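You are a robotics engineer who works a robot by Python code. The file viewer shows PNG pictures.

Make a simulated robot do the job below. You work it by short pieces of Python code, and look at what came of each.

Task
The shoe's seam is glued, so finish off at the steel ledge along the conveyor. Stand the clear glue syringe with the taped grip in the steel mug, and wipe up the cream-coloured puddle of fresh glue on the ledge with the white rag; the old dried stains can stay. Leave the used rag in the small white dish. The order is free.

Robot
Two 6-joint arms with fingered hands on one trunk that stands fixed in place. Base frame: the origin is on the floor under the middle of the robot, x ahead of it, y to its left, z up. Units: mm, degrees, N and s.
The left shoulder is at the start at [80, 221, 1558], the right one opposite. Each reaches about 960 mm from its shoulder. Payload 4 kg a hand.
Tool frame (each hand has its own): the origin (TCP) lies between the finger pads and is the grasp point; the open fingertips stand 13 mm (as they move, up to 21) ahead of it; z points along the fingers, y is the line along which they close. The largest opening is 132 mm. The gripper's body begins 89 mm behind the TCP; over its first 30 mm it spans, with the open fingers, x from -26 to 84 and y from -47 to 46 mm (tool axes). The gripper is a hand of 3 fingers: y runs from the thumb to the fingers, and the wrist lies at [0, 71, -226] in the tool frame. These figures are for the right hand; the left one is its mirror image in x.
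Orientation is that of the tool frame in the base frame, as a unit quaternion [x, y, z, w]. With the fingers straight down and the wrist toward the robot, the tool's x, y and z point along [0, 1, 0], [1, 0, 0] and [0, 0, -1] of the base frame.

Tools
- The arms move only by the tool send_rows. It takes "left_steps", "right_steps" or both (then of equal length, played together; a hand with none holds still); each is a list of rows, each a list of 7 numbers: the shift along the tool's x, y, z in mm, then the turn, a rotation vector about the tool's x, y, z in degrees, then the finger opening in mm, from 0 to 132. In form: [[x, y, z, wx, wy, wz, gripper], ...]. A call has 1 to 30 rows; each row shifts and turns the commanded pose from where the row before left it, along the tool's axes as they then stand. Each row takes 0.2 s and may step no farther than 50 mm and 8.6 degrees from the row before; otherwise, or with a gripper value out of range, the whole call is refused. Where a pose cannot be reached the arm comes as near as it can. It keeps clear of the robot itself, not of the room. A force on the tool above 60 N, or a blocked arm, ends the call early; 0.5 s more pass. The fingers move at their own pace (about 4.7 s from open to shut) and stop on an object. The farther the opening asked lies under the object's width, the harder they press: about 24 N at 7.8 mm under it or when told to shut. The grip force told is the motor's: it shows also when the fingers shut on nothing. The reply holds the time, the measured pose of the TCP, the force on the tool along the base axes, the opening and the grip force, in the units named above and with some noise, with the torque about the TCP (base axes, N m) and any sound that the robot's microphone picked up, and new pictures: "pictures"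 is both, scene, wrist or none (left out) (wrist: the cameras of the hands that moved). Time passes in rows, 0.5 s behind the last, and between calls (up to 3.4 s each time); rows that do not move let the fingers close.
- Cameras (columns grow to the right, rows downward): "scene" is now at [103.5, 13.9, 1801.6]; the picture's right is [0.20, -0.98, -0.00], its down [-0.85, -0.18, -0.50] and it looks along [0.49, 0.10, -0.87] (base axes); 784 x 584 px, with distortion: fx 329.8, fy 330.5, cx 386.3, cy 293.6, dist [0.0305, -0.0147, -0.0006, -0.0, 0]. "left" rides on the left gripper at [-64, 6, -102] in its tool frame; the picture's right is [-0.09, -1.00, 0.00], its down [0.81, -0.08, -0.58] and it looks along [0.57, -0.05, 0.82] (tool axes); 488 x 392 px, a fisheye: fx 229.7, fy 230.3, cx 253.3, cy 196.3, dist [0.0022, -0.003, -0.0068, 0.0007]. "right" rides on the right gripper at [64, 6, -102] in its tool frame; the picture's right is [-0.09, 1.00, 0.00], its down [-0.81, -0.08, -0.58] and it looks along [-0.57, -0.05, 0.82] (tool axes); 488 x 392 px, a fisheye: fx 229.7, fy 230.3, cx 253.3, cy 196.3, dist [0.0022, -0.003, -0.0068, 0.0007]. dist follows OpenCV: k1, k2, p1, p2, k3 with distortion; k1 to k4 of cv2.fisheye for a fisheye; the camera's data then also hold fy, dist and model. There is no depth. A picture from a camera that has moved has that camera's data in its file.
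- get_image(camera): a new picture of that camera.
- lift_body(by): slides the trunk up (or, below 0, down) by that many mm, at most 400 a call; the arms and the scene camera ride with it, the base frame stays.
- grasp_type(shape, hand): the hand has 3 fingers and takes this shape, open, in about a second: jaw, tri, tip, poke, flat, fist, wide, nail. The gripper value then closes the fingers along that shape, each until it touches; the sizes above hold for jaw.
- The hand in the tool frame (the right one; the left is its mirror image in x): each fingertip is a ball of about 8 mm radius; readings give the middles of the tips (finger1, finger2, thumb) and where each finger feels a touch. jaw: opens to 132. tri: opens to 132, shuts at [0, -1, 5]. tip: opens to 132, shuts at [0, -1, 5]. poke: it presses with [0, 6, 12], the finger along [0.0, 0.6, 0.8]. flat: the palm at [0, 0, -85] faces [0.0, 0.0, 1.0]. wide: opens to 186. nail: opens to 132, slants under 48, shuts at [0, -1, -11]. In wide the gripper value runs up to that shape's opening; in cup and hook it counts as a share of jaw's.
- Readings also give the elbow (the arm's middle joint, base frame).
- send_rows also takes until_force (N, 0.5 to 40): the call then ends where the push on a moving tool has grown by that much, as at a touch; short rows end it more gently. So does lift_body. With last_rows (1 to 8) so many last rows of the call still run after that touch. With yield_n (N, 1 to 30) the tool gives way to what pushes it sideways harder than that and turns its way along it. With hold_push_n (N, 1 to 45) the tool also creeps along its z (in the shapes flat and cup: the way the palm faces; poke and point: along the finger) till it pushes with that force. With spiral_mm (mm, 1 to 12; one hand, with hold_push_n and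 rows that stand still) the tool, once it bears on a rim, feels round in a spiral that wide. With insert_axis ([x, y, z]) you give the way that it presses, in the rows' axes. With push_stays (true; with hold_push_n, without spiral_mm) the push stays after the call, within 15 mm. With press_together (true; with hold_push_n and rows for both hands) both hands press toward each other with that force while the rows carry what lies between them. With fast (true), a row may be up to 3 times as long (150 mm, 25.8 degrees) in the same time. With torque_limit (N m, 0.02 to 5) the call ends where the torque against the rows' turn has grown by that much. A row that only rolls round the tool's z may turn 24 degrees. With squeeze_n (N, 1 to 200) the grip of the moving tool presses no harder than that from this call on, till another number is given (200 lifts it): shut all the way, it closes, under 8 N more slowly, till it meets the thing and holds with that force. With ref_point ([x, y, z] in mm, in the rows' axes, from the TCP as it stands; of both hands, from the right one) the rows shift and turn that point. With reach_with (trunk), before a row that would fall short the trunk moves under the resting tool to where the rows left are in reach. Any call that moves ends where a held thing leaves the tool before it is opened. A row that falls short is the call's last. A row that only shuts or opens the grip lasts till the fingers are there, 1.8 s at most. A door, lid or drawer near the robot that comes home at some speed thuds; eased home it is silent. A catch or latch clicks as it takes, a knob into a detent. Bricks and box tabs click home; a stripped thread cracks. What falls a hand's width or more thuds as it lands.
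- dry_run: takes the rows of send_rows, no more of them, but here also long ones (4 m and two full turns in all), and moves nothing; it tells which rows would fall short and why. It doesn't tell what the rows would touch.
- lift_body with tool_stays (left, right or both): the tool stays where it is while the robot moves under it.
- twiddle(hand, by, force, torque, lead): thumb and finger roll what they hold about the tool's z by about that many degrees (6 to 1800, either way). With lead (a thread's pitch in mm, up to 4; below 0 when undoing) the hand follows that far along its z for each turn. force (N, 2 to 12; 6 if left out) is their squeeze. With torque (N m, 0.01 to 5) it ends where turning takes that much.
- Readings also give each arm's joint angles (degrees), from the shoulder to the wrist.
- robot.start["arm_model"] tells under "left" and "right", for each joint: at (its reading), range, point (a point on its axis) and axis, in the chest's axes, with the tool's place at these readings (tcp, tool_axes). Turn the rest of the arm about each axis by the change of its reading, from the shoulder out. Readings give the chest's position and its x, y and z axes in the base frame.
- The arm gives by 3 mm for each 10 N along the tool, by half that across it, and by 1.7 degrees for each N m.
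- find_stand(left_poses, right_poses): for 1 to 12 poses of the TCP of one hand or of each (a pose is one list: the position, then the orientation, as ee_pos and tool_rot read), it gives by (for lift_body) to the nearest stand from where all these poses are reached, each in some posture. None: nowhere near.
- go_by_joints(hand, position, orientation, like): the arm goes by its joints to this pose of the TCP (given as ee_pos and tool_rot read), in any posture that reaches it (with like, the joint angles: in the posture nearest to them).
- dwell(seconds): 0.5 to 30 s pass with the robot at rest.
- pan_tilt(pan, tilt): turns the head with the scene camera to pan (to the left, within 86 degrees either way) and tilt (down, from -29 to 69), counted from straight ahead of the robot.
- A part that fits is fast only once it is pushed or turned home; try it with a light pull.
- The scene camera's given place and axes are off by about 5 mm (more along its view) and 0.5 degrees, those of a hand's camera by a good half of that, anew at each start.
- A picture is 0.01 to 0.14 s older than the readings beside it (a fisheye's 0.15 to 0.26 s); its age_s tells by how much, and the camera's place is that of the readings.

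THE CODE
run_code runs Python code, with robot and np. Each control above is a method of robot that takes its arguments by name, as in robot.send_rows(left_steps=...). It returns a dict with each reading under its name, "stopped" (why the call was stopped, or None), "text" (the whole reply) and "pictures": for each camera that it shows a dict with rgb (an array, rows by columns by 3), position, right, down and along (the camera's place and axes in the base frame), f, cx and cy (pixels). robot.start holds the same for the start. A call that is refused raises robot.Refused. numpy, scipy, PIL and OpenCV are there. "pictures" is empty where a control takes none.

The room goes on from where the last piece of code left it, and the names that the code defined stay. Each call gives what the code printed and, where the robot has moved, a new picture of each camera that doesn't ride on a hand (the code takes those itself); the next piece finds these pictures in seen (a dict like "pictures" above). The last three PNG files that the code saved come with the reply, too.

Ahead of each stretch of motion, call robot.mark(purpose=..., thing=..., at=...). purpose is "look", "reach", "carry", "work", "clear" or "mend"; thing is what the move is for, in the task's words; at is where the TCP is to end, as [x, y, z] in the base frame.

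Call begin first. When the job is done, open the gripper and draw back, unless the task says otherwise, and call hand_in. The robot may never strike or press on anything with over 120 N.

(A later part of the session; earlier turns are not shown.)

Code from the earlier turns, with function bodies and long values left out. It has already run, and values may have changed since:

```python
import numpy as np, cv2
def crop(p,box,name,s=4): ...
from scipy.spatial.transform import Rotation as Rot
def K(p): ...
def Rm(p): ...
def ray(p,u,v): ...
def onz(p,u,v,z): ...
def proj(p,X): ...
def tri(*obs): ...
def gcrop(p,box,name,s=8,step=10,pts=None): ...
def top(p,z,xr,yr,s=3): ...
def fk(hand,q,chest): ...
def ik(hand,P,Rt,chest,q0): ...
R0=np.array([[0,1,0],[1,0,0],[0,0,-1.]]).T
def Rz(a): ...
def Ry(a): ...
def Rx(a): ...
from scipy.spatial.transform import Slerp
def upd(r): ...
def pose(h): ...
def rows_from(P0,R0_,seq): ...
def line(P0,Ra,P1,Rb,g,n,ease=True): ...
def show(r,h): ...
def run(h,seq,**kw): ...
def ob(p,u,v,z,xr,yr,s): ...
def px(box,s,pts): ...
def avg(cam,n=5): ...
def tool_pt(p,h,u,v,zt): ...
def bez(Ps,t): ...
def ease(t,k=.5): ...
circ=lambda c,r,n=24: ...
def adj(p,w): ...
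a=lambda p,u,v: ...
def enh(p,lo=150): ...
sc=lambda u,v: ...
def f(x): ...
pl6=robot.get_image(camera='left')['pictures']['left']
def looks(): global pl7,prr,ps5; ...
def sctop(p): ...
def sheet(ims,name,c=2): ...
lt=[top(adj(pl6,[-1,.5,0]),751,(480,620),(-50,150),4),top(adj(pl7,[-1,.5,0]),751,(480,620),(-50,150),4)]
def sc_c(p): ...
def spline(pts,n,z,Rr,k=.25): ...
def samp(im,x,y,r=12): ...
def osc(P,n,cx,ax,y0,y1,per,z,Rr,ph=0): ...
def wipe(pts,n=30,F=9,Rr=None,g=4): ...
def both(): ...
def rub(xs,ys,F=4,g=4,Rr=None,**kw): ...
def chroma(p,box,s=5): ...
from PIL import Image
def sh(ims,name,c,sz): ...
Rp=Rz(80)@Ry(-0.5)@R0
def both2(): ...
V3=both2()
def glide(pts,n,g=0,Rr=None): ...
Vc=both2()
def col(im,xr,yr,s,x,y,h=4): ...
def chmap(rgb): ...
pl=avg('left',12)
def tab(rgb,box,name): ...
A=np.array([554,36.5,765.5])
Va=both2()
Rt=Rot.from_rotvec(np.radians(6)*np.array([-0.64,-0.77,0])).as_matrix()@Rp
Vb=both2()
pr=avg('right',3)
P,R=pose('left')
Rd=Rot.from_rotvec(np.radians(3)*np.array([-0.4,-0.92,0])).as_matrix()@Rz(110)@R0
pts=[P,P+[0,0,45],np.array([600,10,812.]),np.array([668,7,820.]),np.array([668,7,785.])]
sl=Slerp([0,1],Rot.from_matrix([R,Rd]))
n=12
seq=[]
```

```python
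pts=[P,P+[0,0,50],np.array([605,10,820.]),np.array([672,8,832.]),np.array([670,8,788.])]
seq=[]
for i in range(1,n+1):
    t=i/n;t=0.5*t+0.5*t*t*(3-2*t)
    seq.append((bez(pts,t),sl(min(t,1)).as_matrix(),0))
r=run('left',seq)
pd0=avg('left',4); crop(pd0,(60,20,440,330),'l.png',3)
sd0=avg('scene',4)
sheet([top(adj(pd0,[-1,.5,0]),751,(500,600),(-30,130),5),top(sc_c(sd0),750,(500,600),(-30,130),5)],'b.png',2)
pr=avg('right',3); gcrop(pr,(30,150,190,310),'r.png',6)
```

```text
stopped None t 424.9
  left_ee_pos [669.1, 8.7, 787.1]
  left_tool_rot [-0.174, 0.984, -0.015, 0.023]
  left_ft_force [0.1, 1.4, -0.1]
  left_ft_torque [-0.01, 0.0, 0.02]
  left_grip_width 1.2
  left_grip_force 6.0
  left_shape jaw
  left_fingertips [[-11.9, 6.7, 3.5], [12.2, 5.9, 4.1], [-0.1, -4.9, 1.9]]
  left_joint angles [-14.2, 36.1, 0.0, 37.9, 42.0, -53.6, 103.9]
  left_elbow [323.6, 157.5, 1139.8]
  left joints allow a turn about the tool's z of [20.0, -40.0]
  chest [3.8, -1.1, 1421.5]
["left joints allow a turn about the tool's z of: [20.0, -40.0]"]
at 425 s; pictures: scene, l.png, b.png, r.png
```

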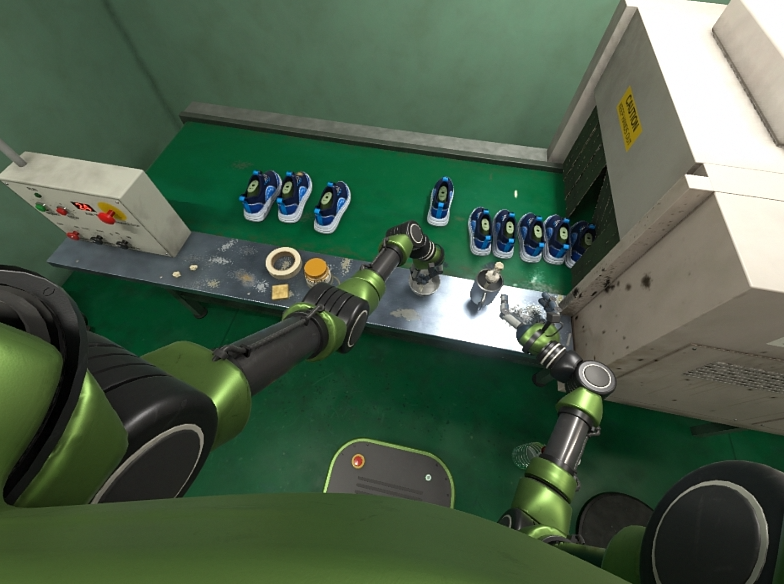

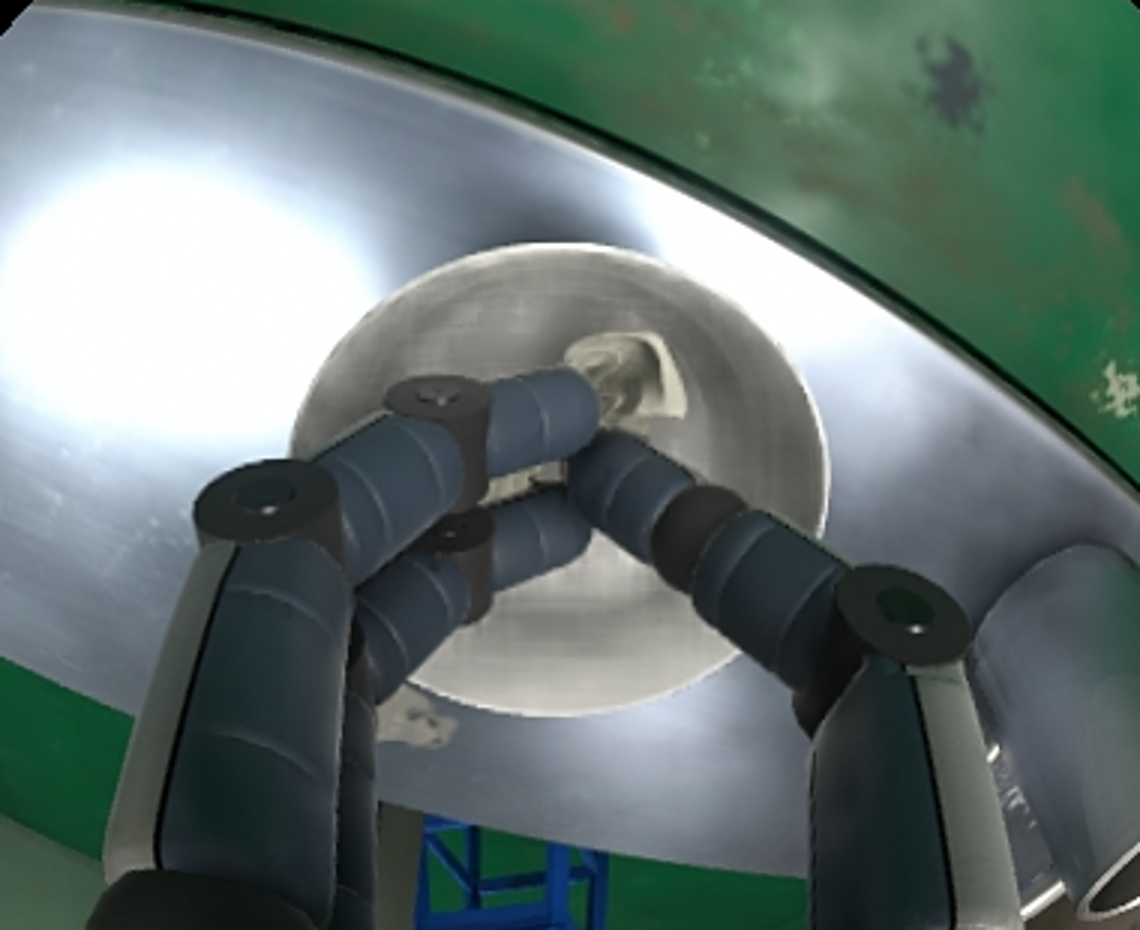

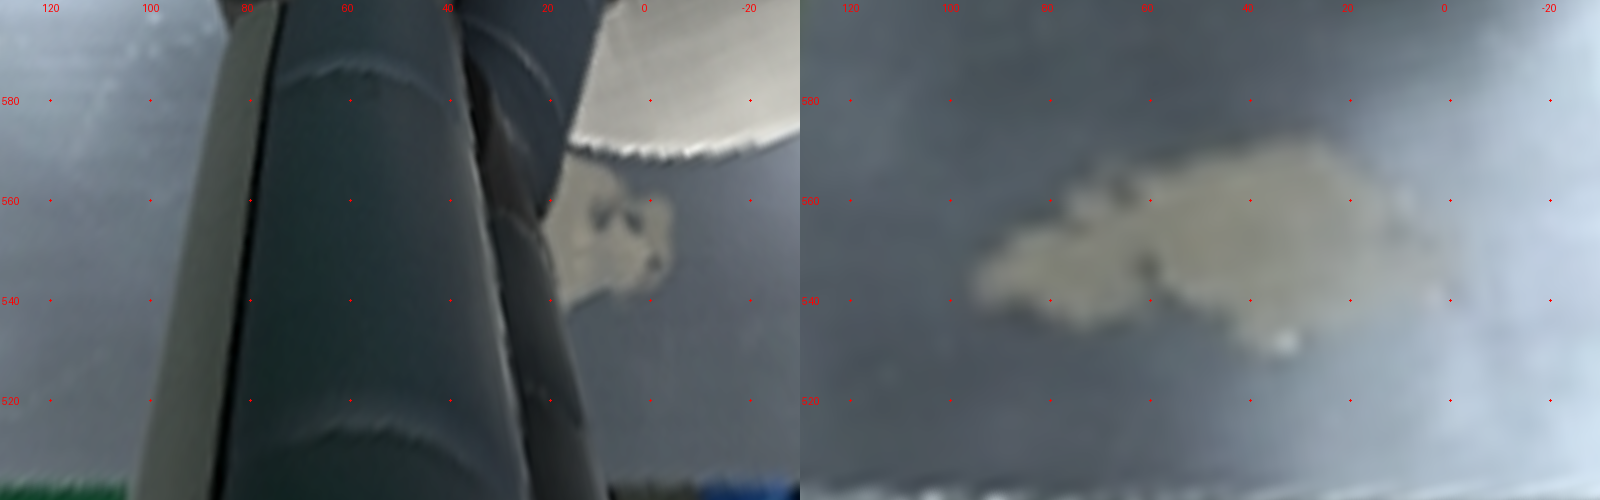

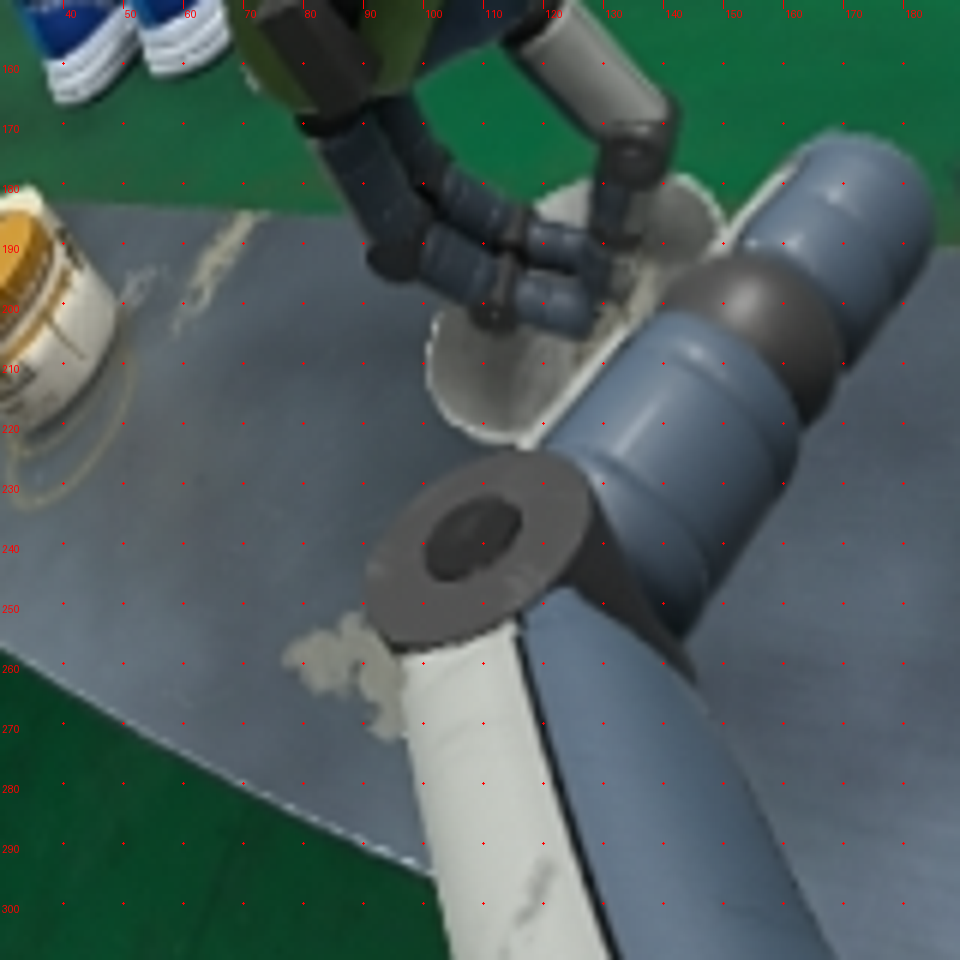

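```python
robot.mark(purpose='work',thing='squeeze out the white rag in the dish',at=[668,8,768])
P,R=pose('left')
r=run('left',line(P,R,[668,8,762],Rd,0,5,ease=False),until_force=3,squeeze_n=200)
P,R=pose('left')
r=upd(robot.send_rows(left_steps=[[0,0,0,0,0,0,0]]*18,hold_push_n=15));show(r,'left')
pd1=avg('left',4)
P,R=pose('left')
r=run('left',line(P,R,[664,8,795],Rd,0,4))
pd2=avg('left',4)
box=(150,80,350,280)
out=[Image.fromarray(p['rgb']).crop(box).resize((600,600),Image.BICUBIC) for p in (pd0,pd1,pd2)]+[Image.fromarray(np.ascontiguousarray(chmap(p['rgb'])[0])).crop(box).resize((600,600),Image.BICUBIC) for p in (pd0,pd1,pd2)]
sheet(out,'c6.png',3)
sd1=avg('scene',4); gcrop(sd1,(380,250,470,330),'a.png',10)
```

```text
stopped stopped in row 5 (left hand): the force on the tool changed by as much as was asked; the commanded pose now lies on the row's line, as far along as the tool got t 426.5
  left_ee_pos [671.0, 7.9, 771.0]
  left_tool_rot [-0.175, 0.984, -0.014, 0.022]
  left_ft_force [-0.8, 0.7, 1.7]
  left_ft_torque [0.0, -0.02, -0.03]
  left_grip_width 0.0
  left_grip_force 23.6
  left_shape jaw
  left_fingertips [[-12.4, 6.3, 4.1], [11.7, 1.8, 1.9], [0.1, -2.1, 1.0]]
  left_joint angles [-14.3, 38.9, 0.0, 29.7, 44.7, -49.7, 99.5]
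  left_elbow [337.6, 152.6, 1158.2]
  left joints allow a turn about the tool's z of [10.0, -40.0]
  chest [3.3, -0.1, 1422.4]
["left joints allow a turn about the tool's z of: [10.0, -40.0]", "stopped in row 5 (left hand): the force on the tool changed by as much as was asked; the commanded pose now lies on the row's line, as far along as the tool got"]
stopped None t 430.3
  left_ee_pos [674.1, 8.5, 769.4]
  left_tool_rot [-0.173, 0.984, -0.016, 0.026]
  left_ft_force [1.5, -0.8, 13.6]
  left_mean force [-0.53, 0.43, 13.61]
  left_ft_torque [0.07, -0.07, 0.01]
  left_grip_width 0.0
  left_grip_force 24.0
  left_shape jaw
  left_fingertips [[-12.5, 4.7, 3.1], [11.7, 1.8, 1.9], [0.1, -2.1, 1.0]]
  left_joint angles [-14.3, 41.8, 0.0, 23.7, 46.9, -47.2, 96.0]
  left_elbow [349.1, 154.0, 1167.3]
  left joints allow a turn about the tool's z of [0.0, -40.0]
  chest [1.2, -1.0, 1423.5]
["left joints allow a turn about the tool's z of: [0.0, -40.0]"]
stopped None t 431.7
  left_ee_pos [658.3, 6.9, 787.5]
  left_tool_rot [-0.173, 0.985, -0.014, 0.017]
  left_ft_force [-0.3, -0.1, -0.2]
  left_ft_torque [0.0, -0.03, 0.02]
  left_grip_width 0.0
  left_grip_force 24.1
  left_shape jaw
  left_fingertips [[-12.3, 4.4, 4.0], [11.7, 1.8, 1.9], [0.4, -2.0, 0.2]]
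  left_joint angles [-14.6, 33.6, 0.0, 42.6, 40.8, -55.6, 106.4]
  left_elbow [308.4, 161.8, 1130.4]
  left joints allow a turn about the tool's z of [20.0, -40.0]
  chest [4.0, 0.2, 1423.4]
["left joints allow a turn about the tool's z of: [20.0, -40.0]"]
at 432 s; pictures: scene, c6.png, a.png
```

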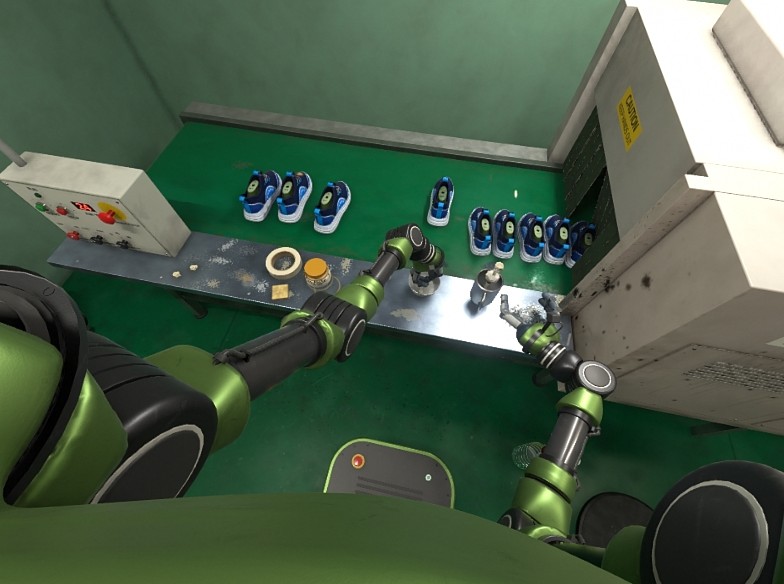

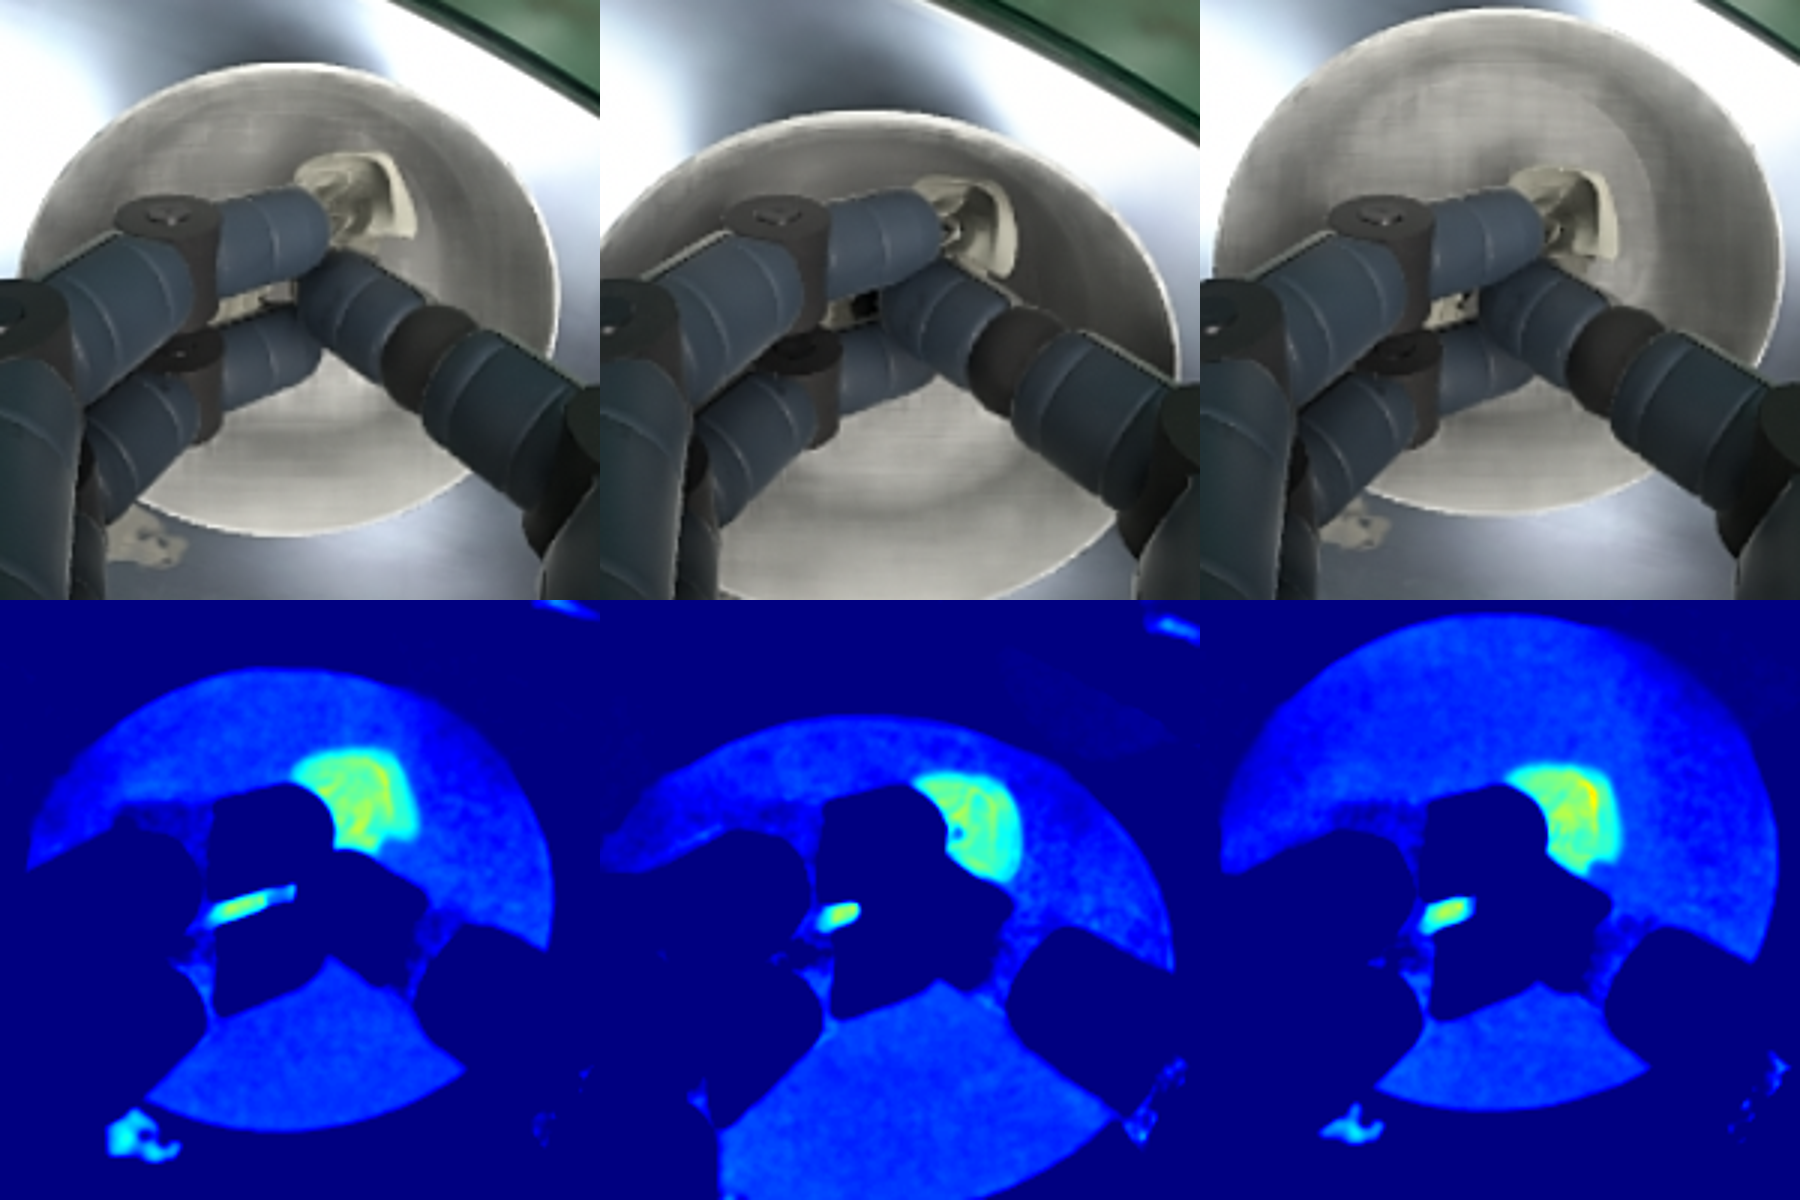

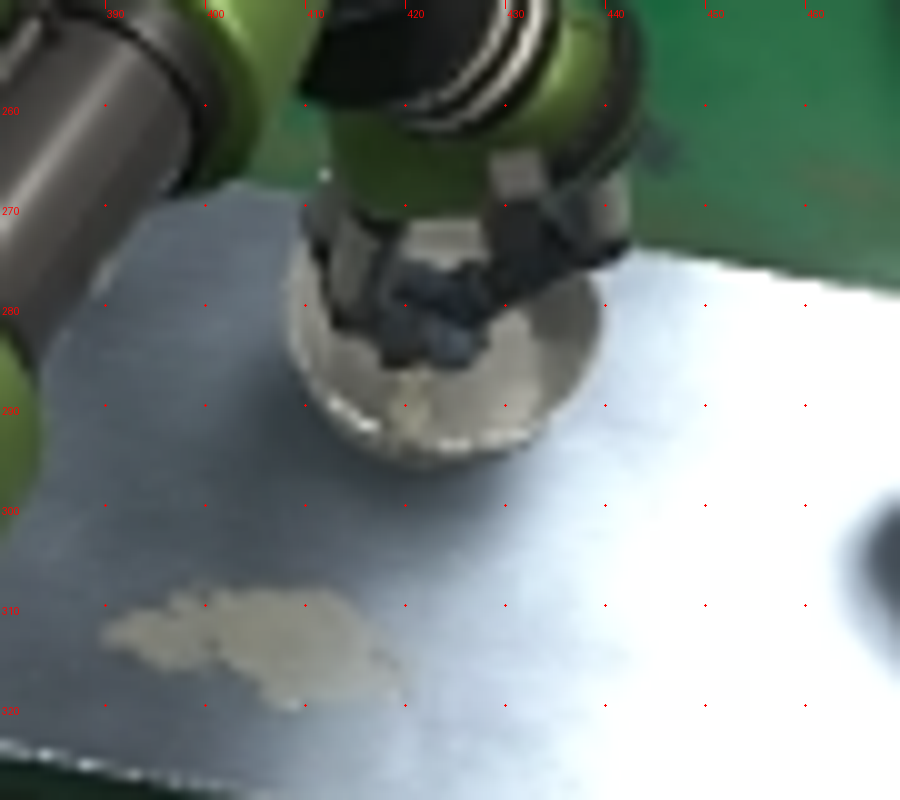

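```python
robot.mark(purpose='work',thing='wipe the glue with the white rag',at=[556,36,766])
P,R=pose('left')
E=np.array([556,34,767.])
pts=[P,P+[0,0,45],np.array([605,22,825.]),E+[0,0,55],E]
sl=Slerp([0,1],Rot.from_matrix([R,Rp]))
n=13;seq=[]
for i in range(1,n+1):
    t=i/n;t=0.4*t+0.6*t*t*(3-2*t)
    seq.append((bez(pts,t),sl(min(t,1)).as_matrix(),0))
r=run('left',seq,squeeze_n=6)
Va=both2()
r=run('left',[(E,Rp,22)]+line(E,Rp,E+[0,0,16],Rp,22,3))
Vb=both2()
upd(robot.dwell(seconds=6))
Vc2=both2()
sheet(Va+Vb+Vc2,'b.png',2)
```

```text
stopped None t 435.1
  left_ee_pos [556.3, 34.2, 768.4]
  left_tool_rot [0.086, 0.996, 0.004, 0.001]
  left_ft_force [0.3, 0.7, -1.3]
  left_ft_torque [0.04, 0.0, -0.01]
  left_grip_width 0.0
  left_grip_force 2.8
  left_shape jaw
  left_fingertips [[-12.2, 5.2, 5.1], [11.5, 3.6, 4.5], [0.7, -4.0, 3.2]]
  left_joint angles [-13.6, 20.8, 0.0, 60.3, 40.1, -80.7, 87.1]
  left_elbow [247.1, 179.8, 1086.1]
  left joints allow a turn about the tool's z of [80.0, -70.0]
  chest [3.5, 0.3, 1423.4]
["left joints allow a turn about the tool's z of: [80.0, -70.0]"]
stopped None t 436.3
  left_ee_pos [556.3, 33.4, 781.8]
  left_tool_rot [0.086, 0.996, 0.004, 0.001]
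  left_ft_force [0.4, 0.5, -0.3]
  left_ft_torque [0.0, -0.01, 0.0]
  left_grip_width 21.5
  left_grip_force 0.1
  left_shape jaw
  left_fingertips [[-12.6, 18.2, 4.5], [11.7, 17.9, 5.5], [0.0, -19.4, 3.4]]
  left_joint angles [-13.6, 20.1, 0.0, 63.8, 39.9, -82.8, 88.9]
  left_elbow [239.9, 184.2, 1083.3]
  left joints allow a turn about the tool's z of [270.0, -70.0]
  chest [3.6, 0.3, 1423.4]
["left joints allow a turn about the tool's z of: [270.0, -70.0]"]
at 442 s; pictures: scene, b.png
```

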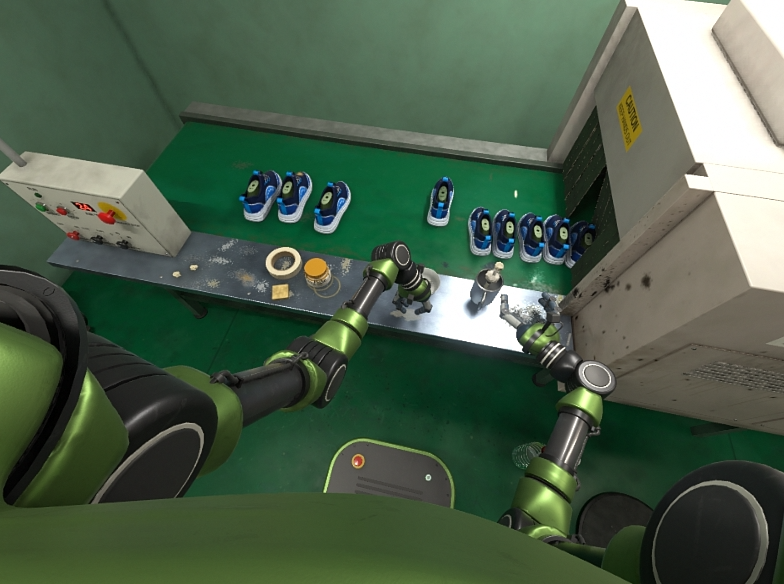

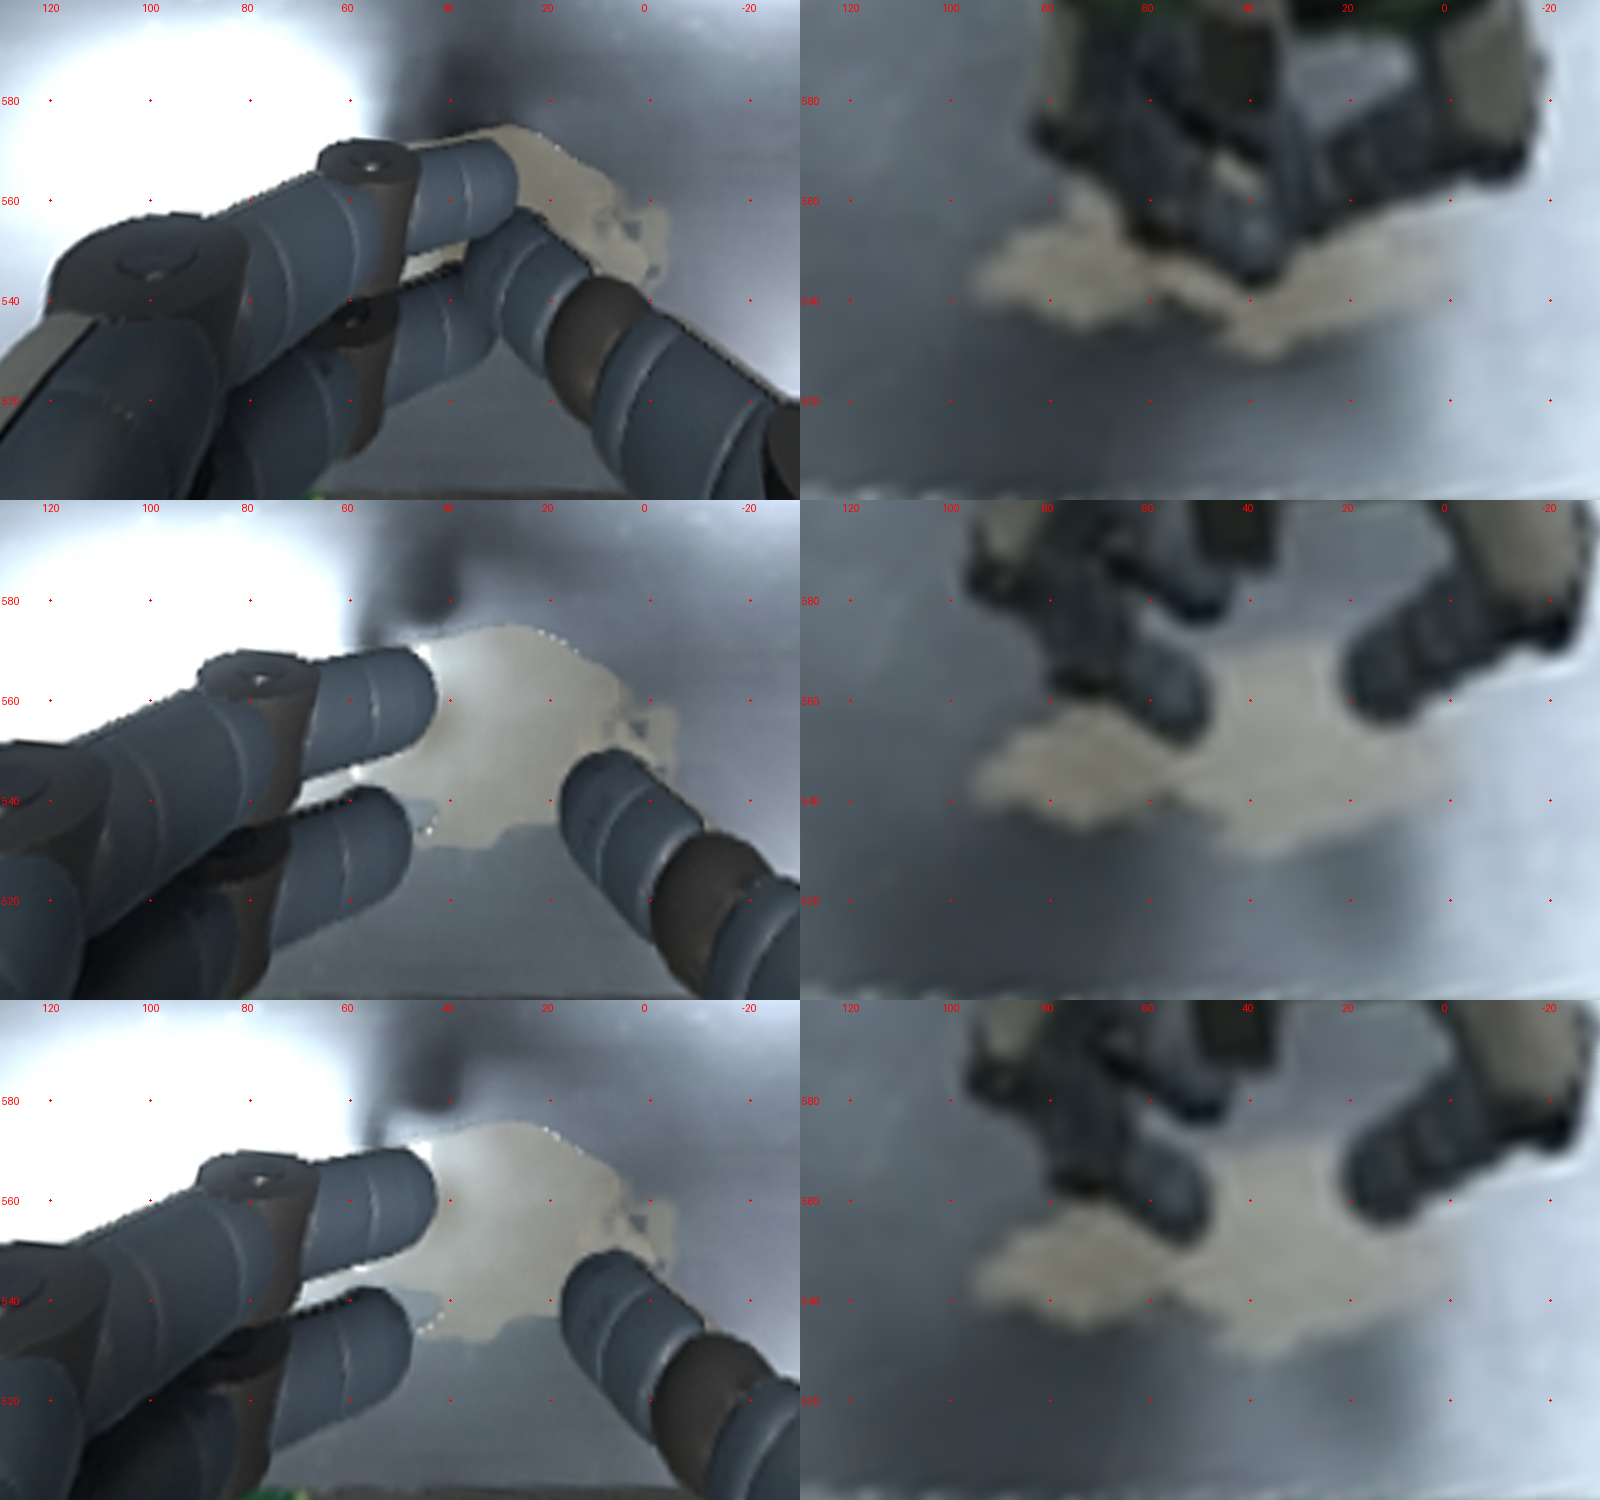

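```python
pl=avg('left',3); crop(pl,(0,0,488,392),'l.png',2)
sd1=avg('scene',4); gcrop(sd1,(370,250,470,340),'a.png',9)
pr=avg('right',3); gcrop(pr,(30,150,190,310),'r.png',6)
```

```text
at 442 s; pictures: l.png, a.png, r.png
```

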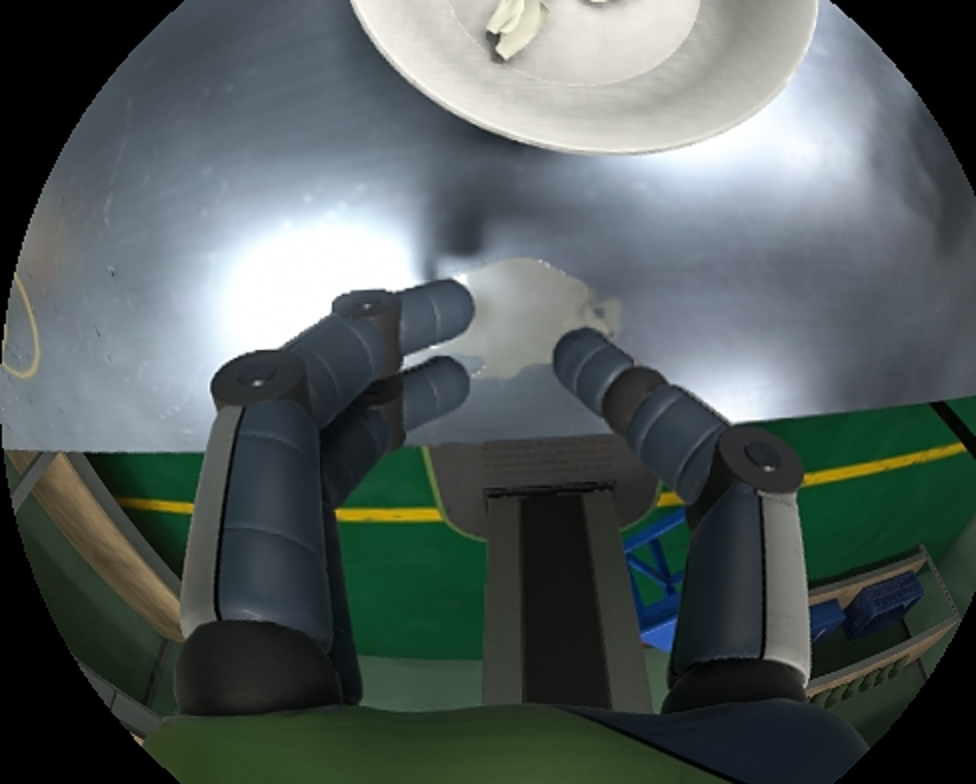

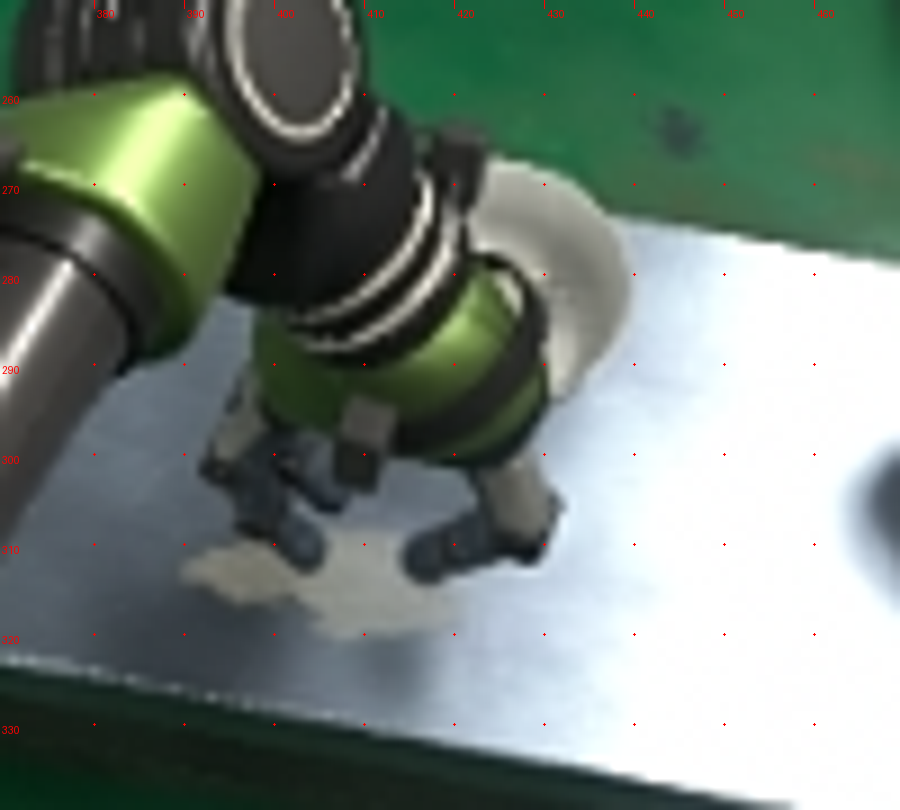

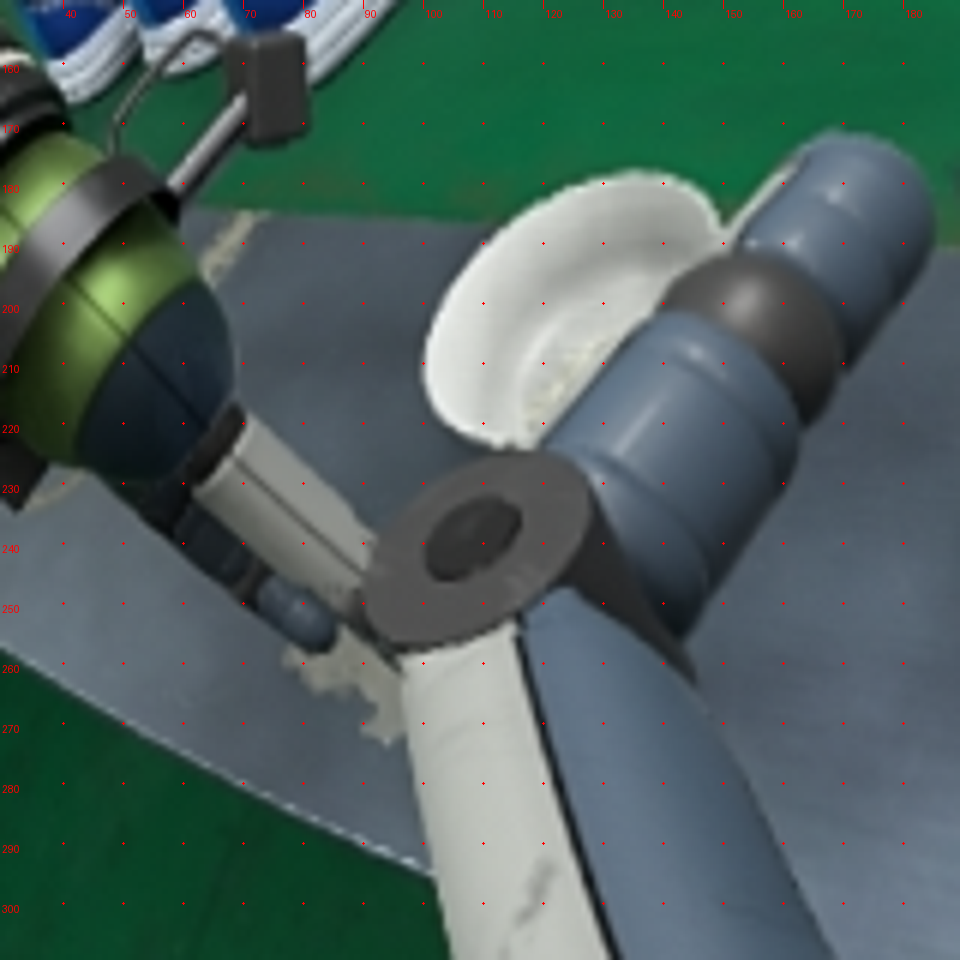

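```python
pl=avg('left',16)
Z=top(adj(pl,[-1,.5,0]),751,(520,585),(-15,75),14); Z.save('z.png')
sd2=avg('scene',12)
sheet([top(sc_c(p),750,(510,590),(-20,110),6) for p in (sd0,sd2)]+[Vc[1].crop((100,50,750,450)).resize((780,480)),V3[1].crop((100,50,750,450)).resize((780,480))],'b.png',2)
```

```text
at 442 s; pictures: z.png, b.png
```

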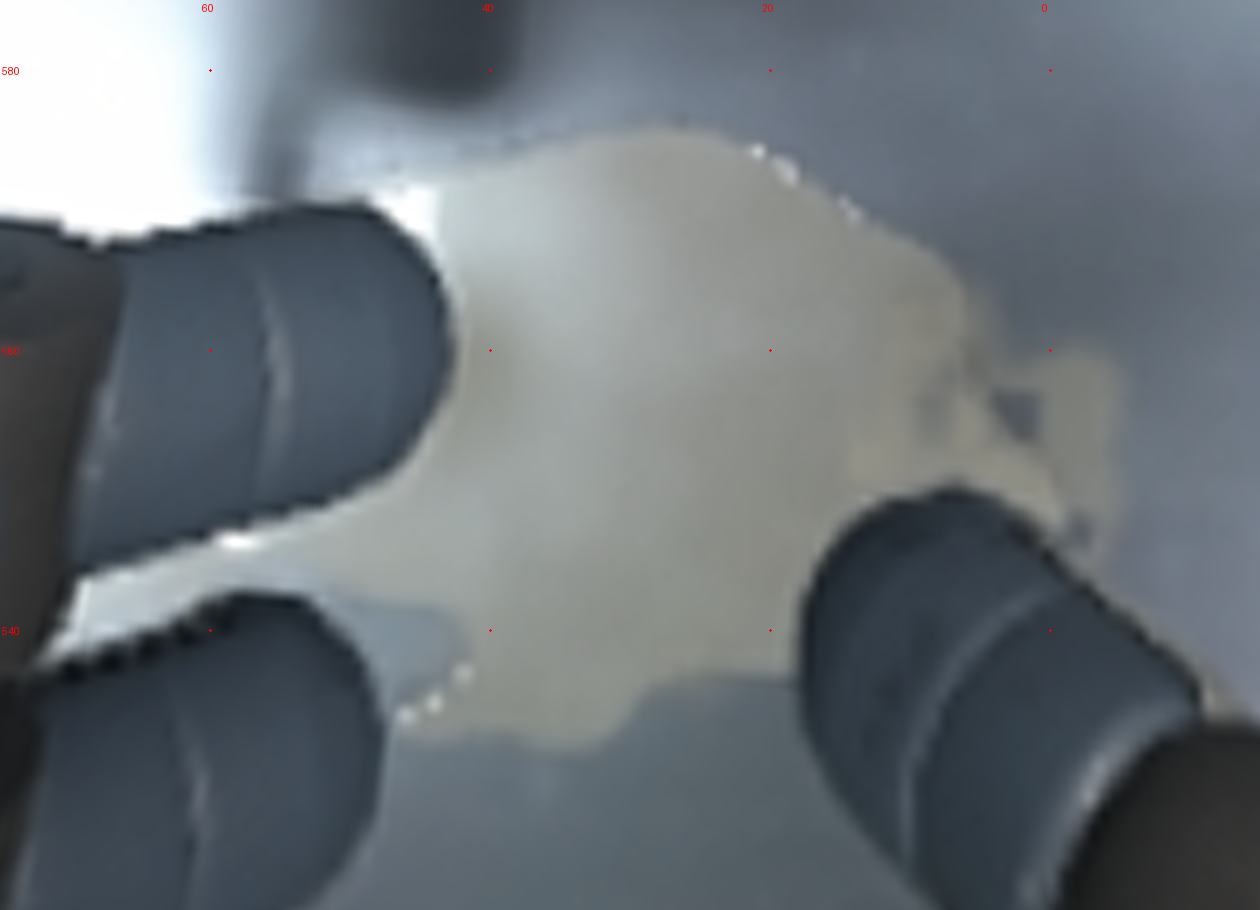

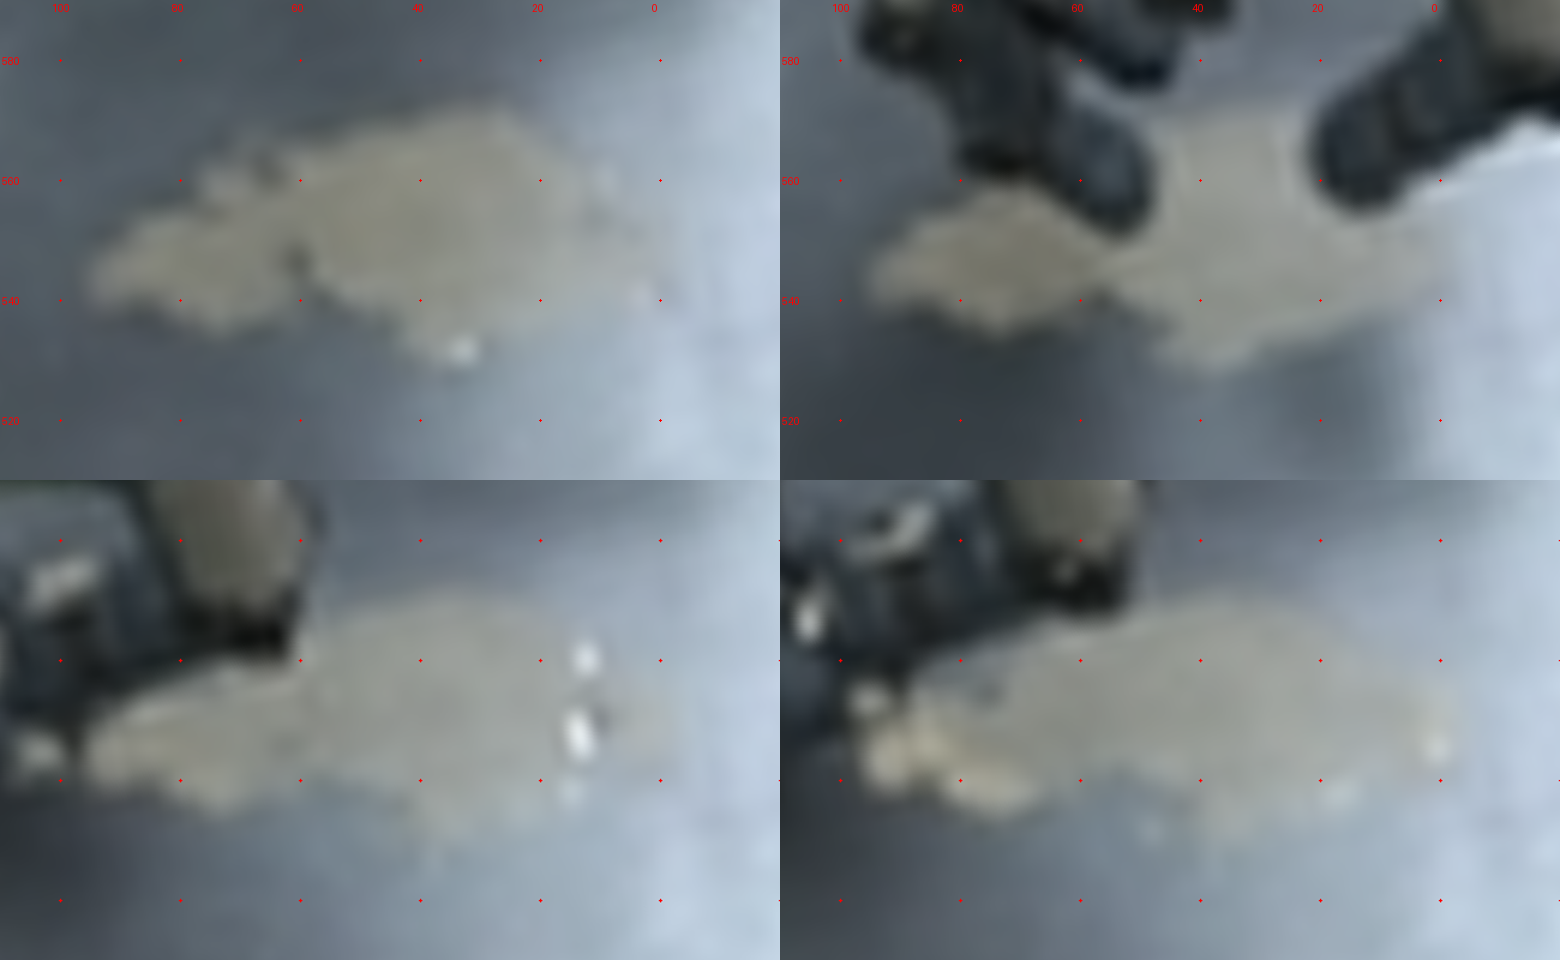

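```python
robot.mark(purpose='mend',thing='white rag',at=[668,12,805])
P,R=pose('left')
E=np.array([666,12,806.])
Rd=Rz(100)@R0
pts=[P,P+[15,0,30],np.array([630,16,815.]),E]
sl=Slerp([0,1],Rot.from_matrix([R,Rd]))
n=8;seq=[]
for i in range(1,n+1):
    t=i/n;t=0.4*t+0.6*t*t*(3-2*t)
    seq.append((bez(pts,t),sl(min(t,1)).as_matrix(),30))
print(robot.dry_run(left_steps=rows_from(P,R,seq+line(E,Rd,[680,9,766],Rd,30,2)))['text'])
r=run('left',seq)
pe=avg('left',4); crop(pe,(130,60,370,280),'l.png',4)
top(adj(pe,[-1,.5,0]),760,(610,720),(-50,70),8).save('z.png')
```

```text
left hand would fall short: row 9, 10 (row 9: the arm is stretched; short by 6.0 mm and 0.0 degrees; the last pose is in reach with the trunk moved by -150.0 mm; with reach_with the robot looks for a place from which the rows are in reach)
left fingertips at the last pose, as now bent (base frame): [[689.0, 29.0, 761.0], [665.0, 25.0, 761.0], [684.0, -10.0, 762.0]]
stopped None t 444.4
  left_ee_pos [667.5, 11.7, 805.9]
  left_tool_rot [-0.086, 0.996, 0.001, -0.004]
  left_ft_force [-0.1, 0.8, 0.4]
  left_ft_torque [-0.06, 0.0, -0.02]
  left_grip_width 29.6
  left_grip_force 0.1
  left_shape jaw
  left_fingertips [[-12.4, 23.0, 4.4], [11.6, 22.7, 5.4], [0.5, -24.4, 3.6]]
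  left_joint angles [-13.6, 40.4, 0.0, 34.1, 41.3, -63.4, 98.2]
  left_elbow [344.4, 156.5, 1160.0]
  left joints allow a turn about the tool's z of [10.0, -50.0]
  chest [4.2, 0.1, 1423.4]
["left joints allow a turn about the tool's z of: [10.0, -50.0]"]
at 444 s; pictures: scene, l.png, z.png
```

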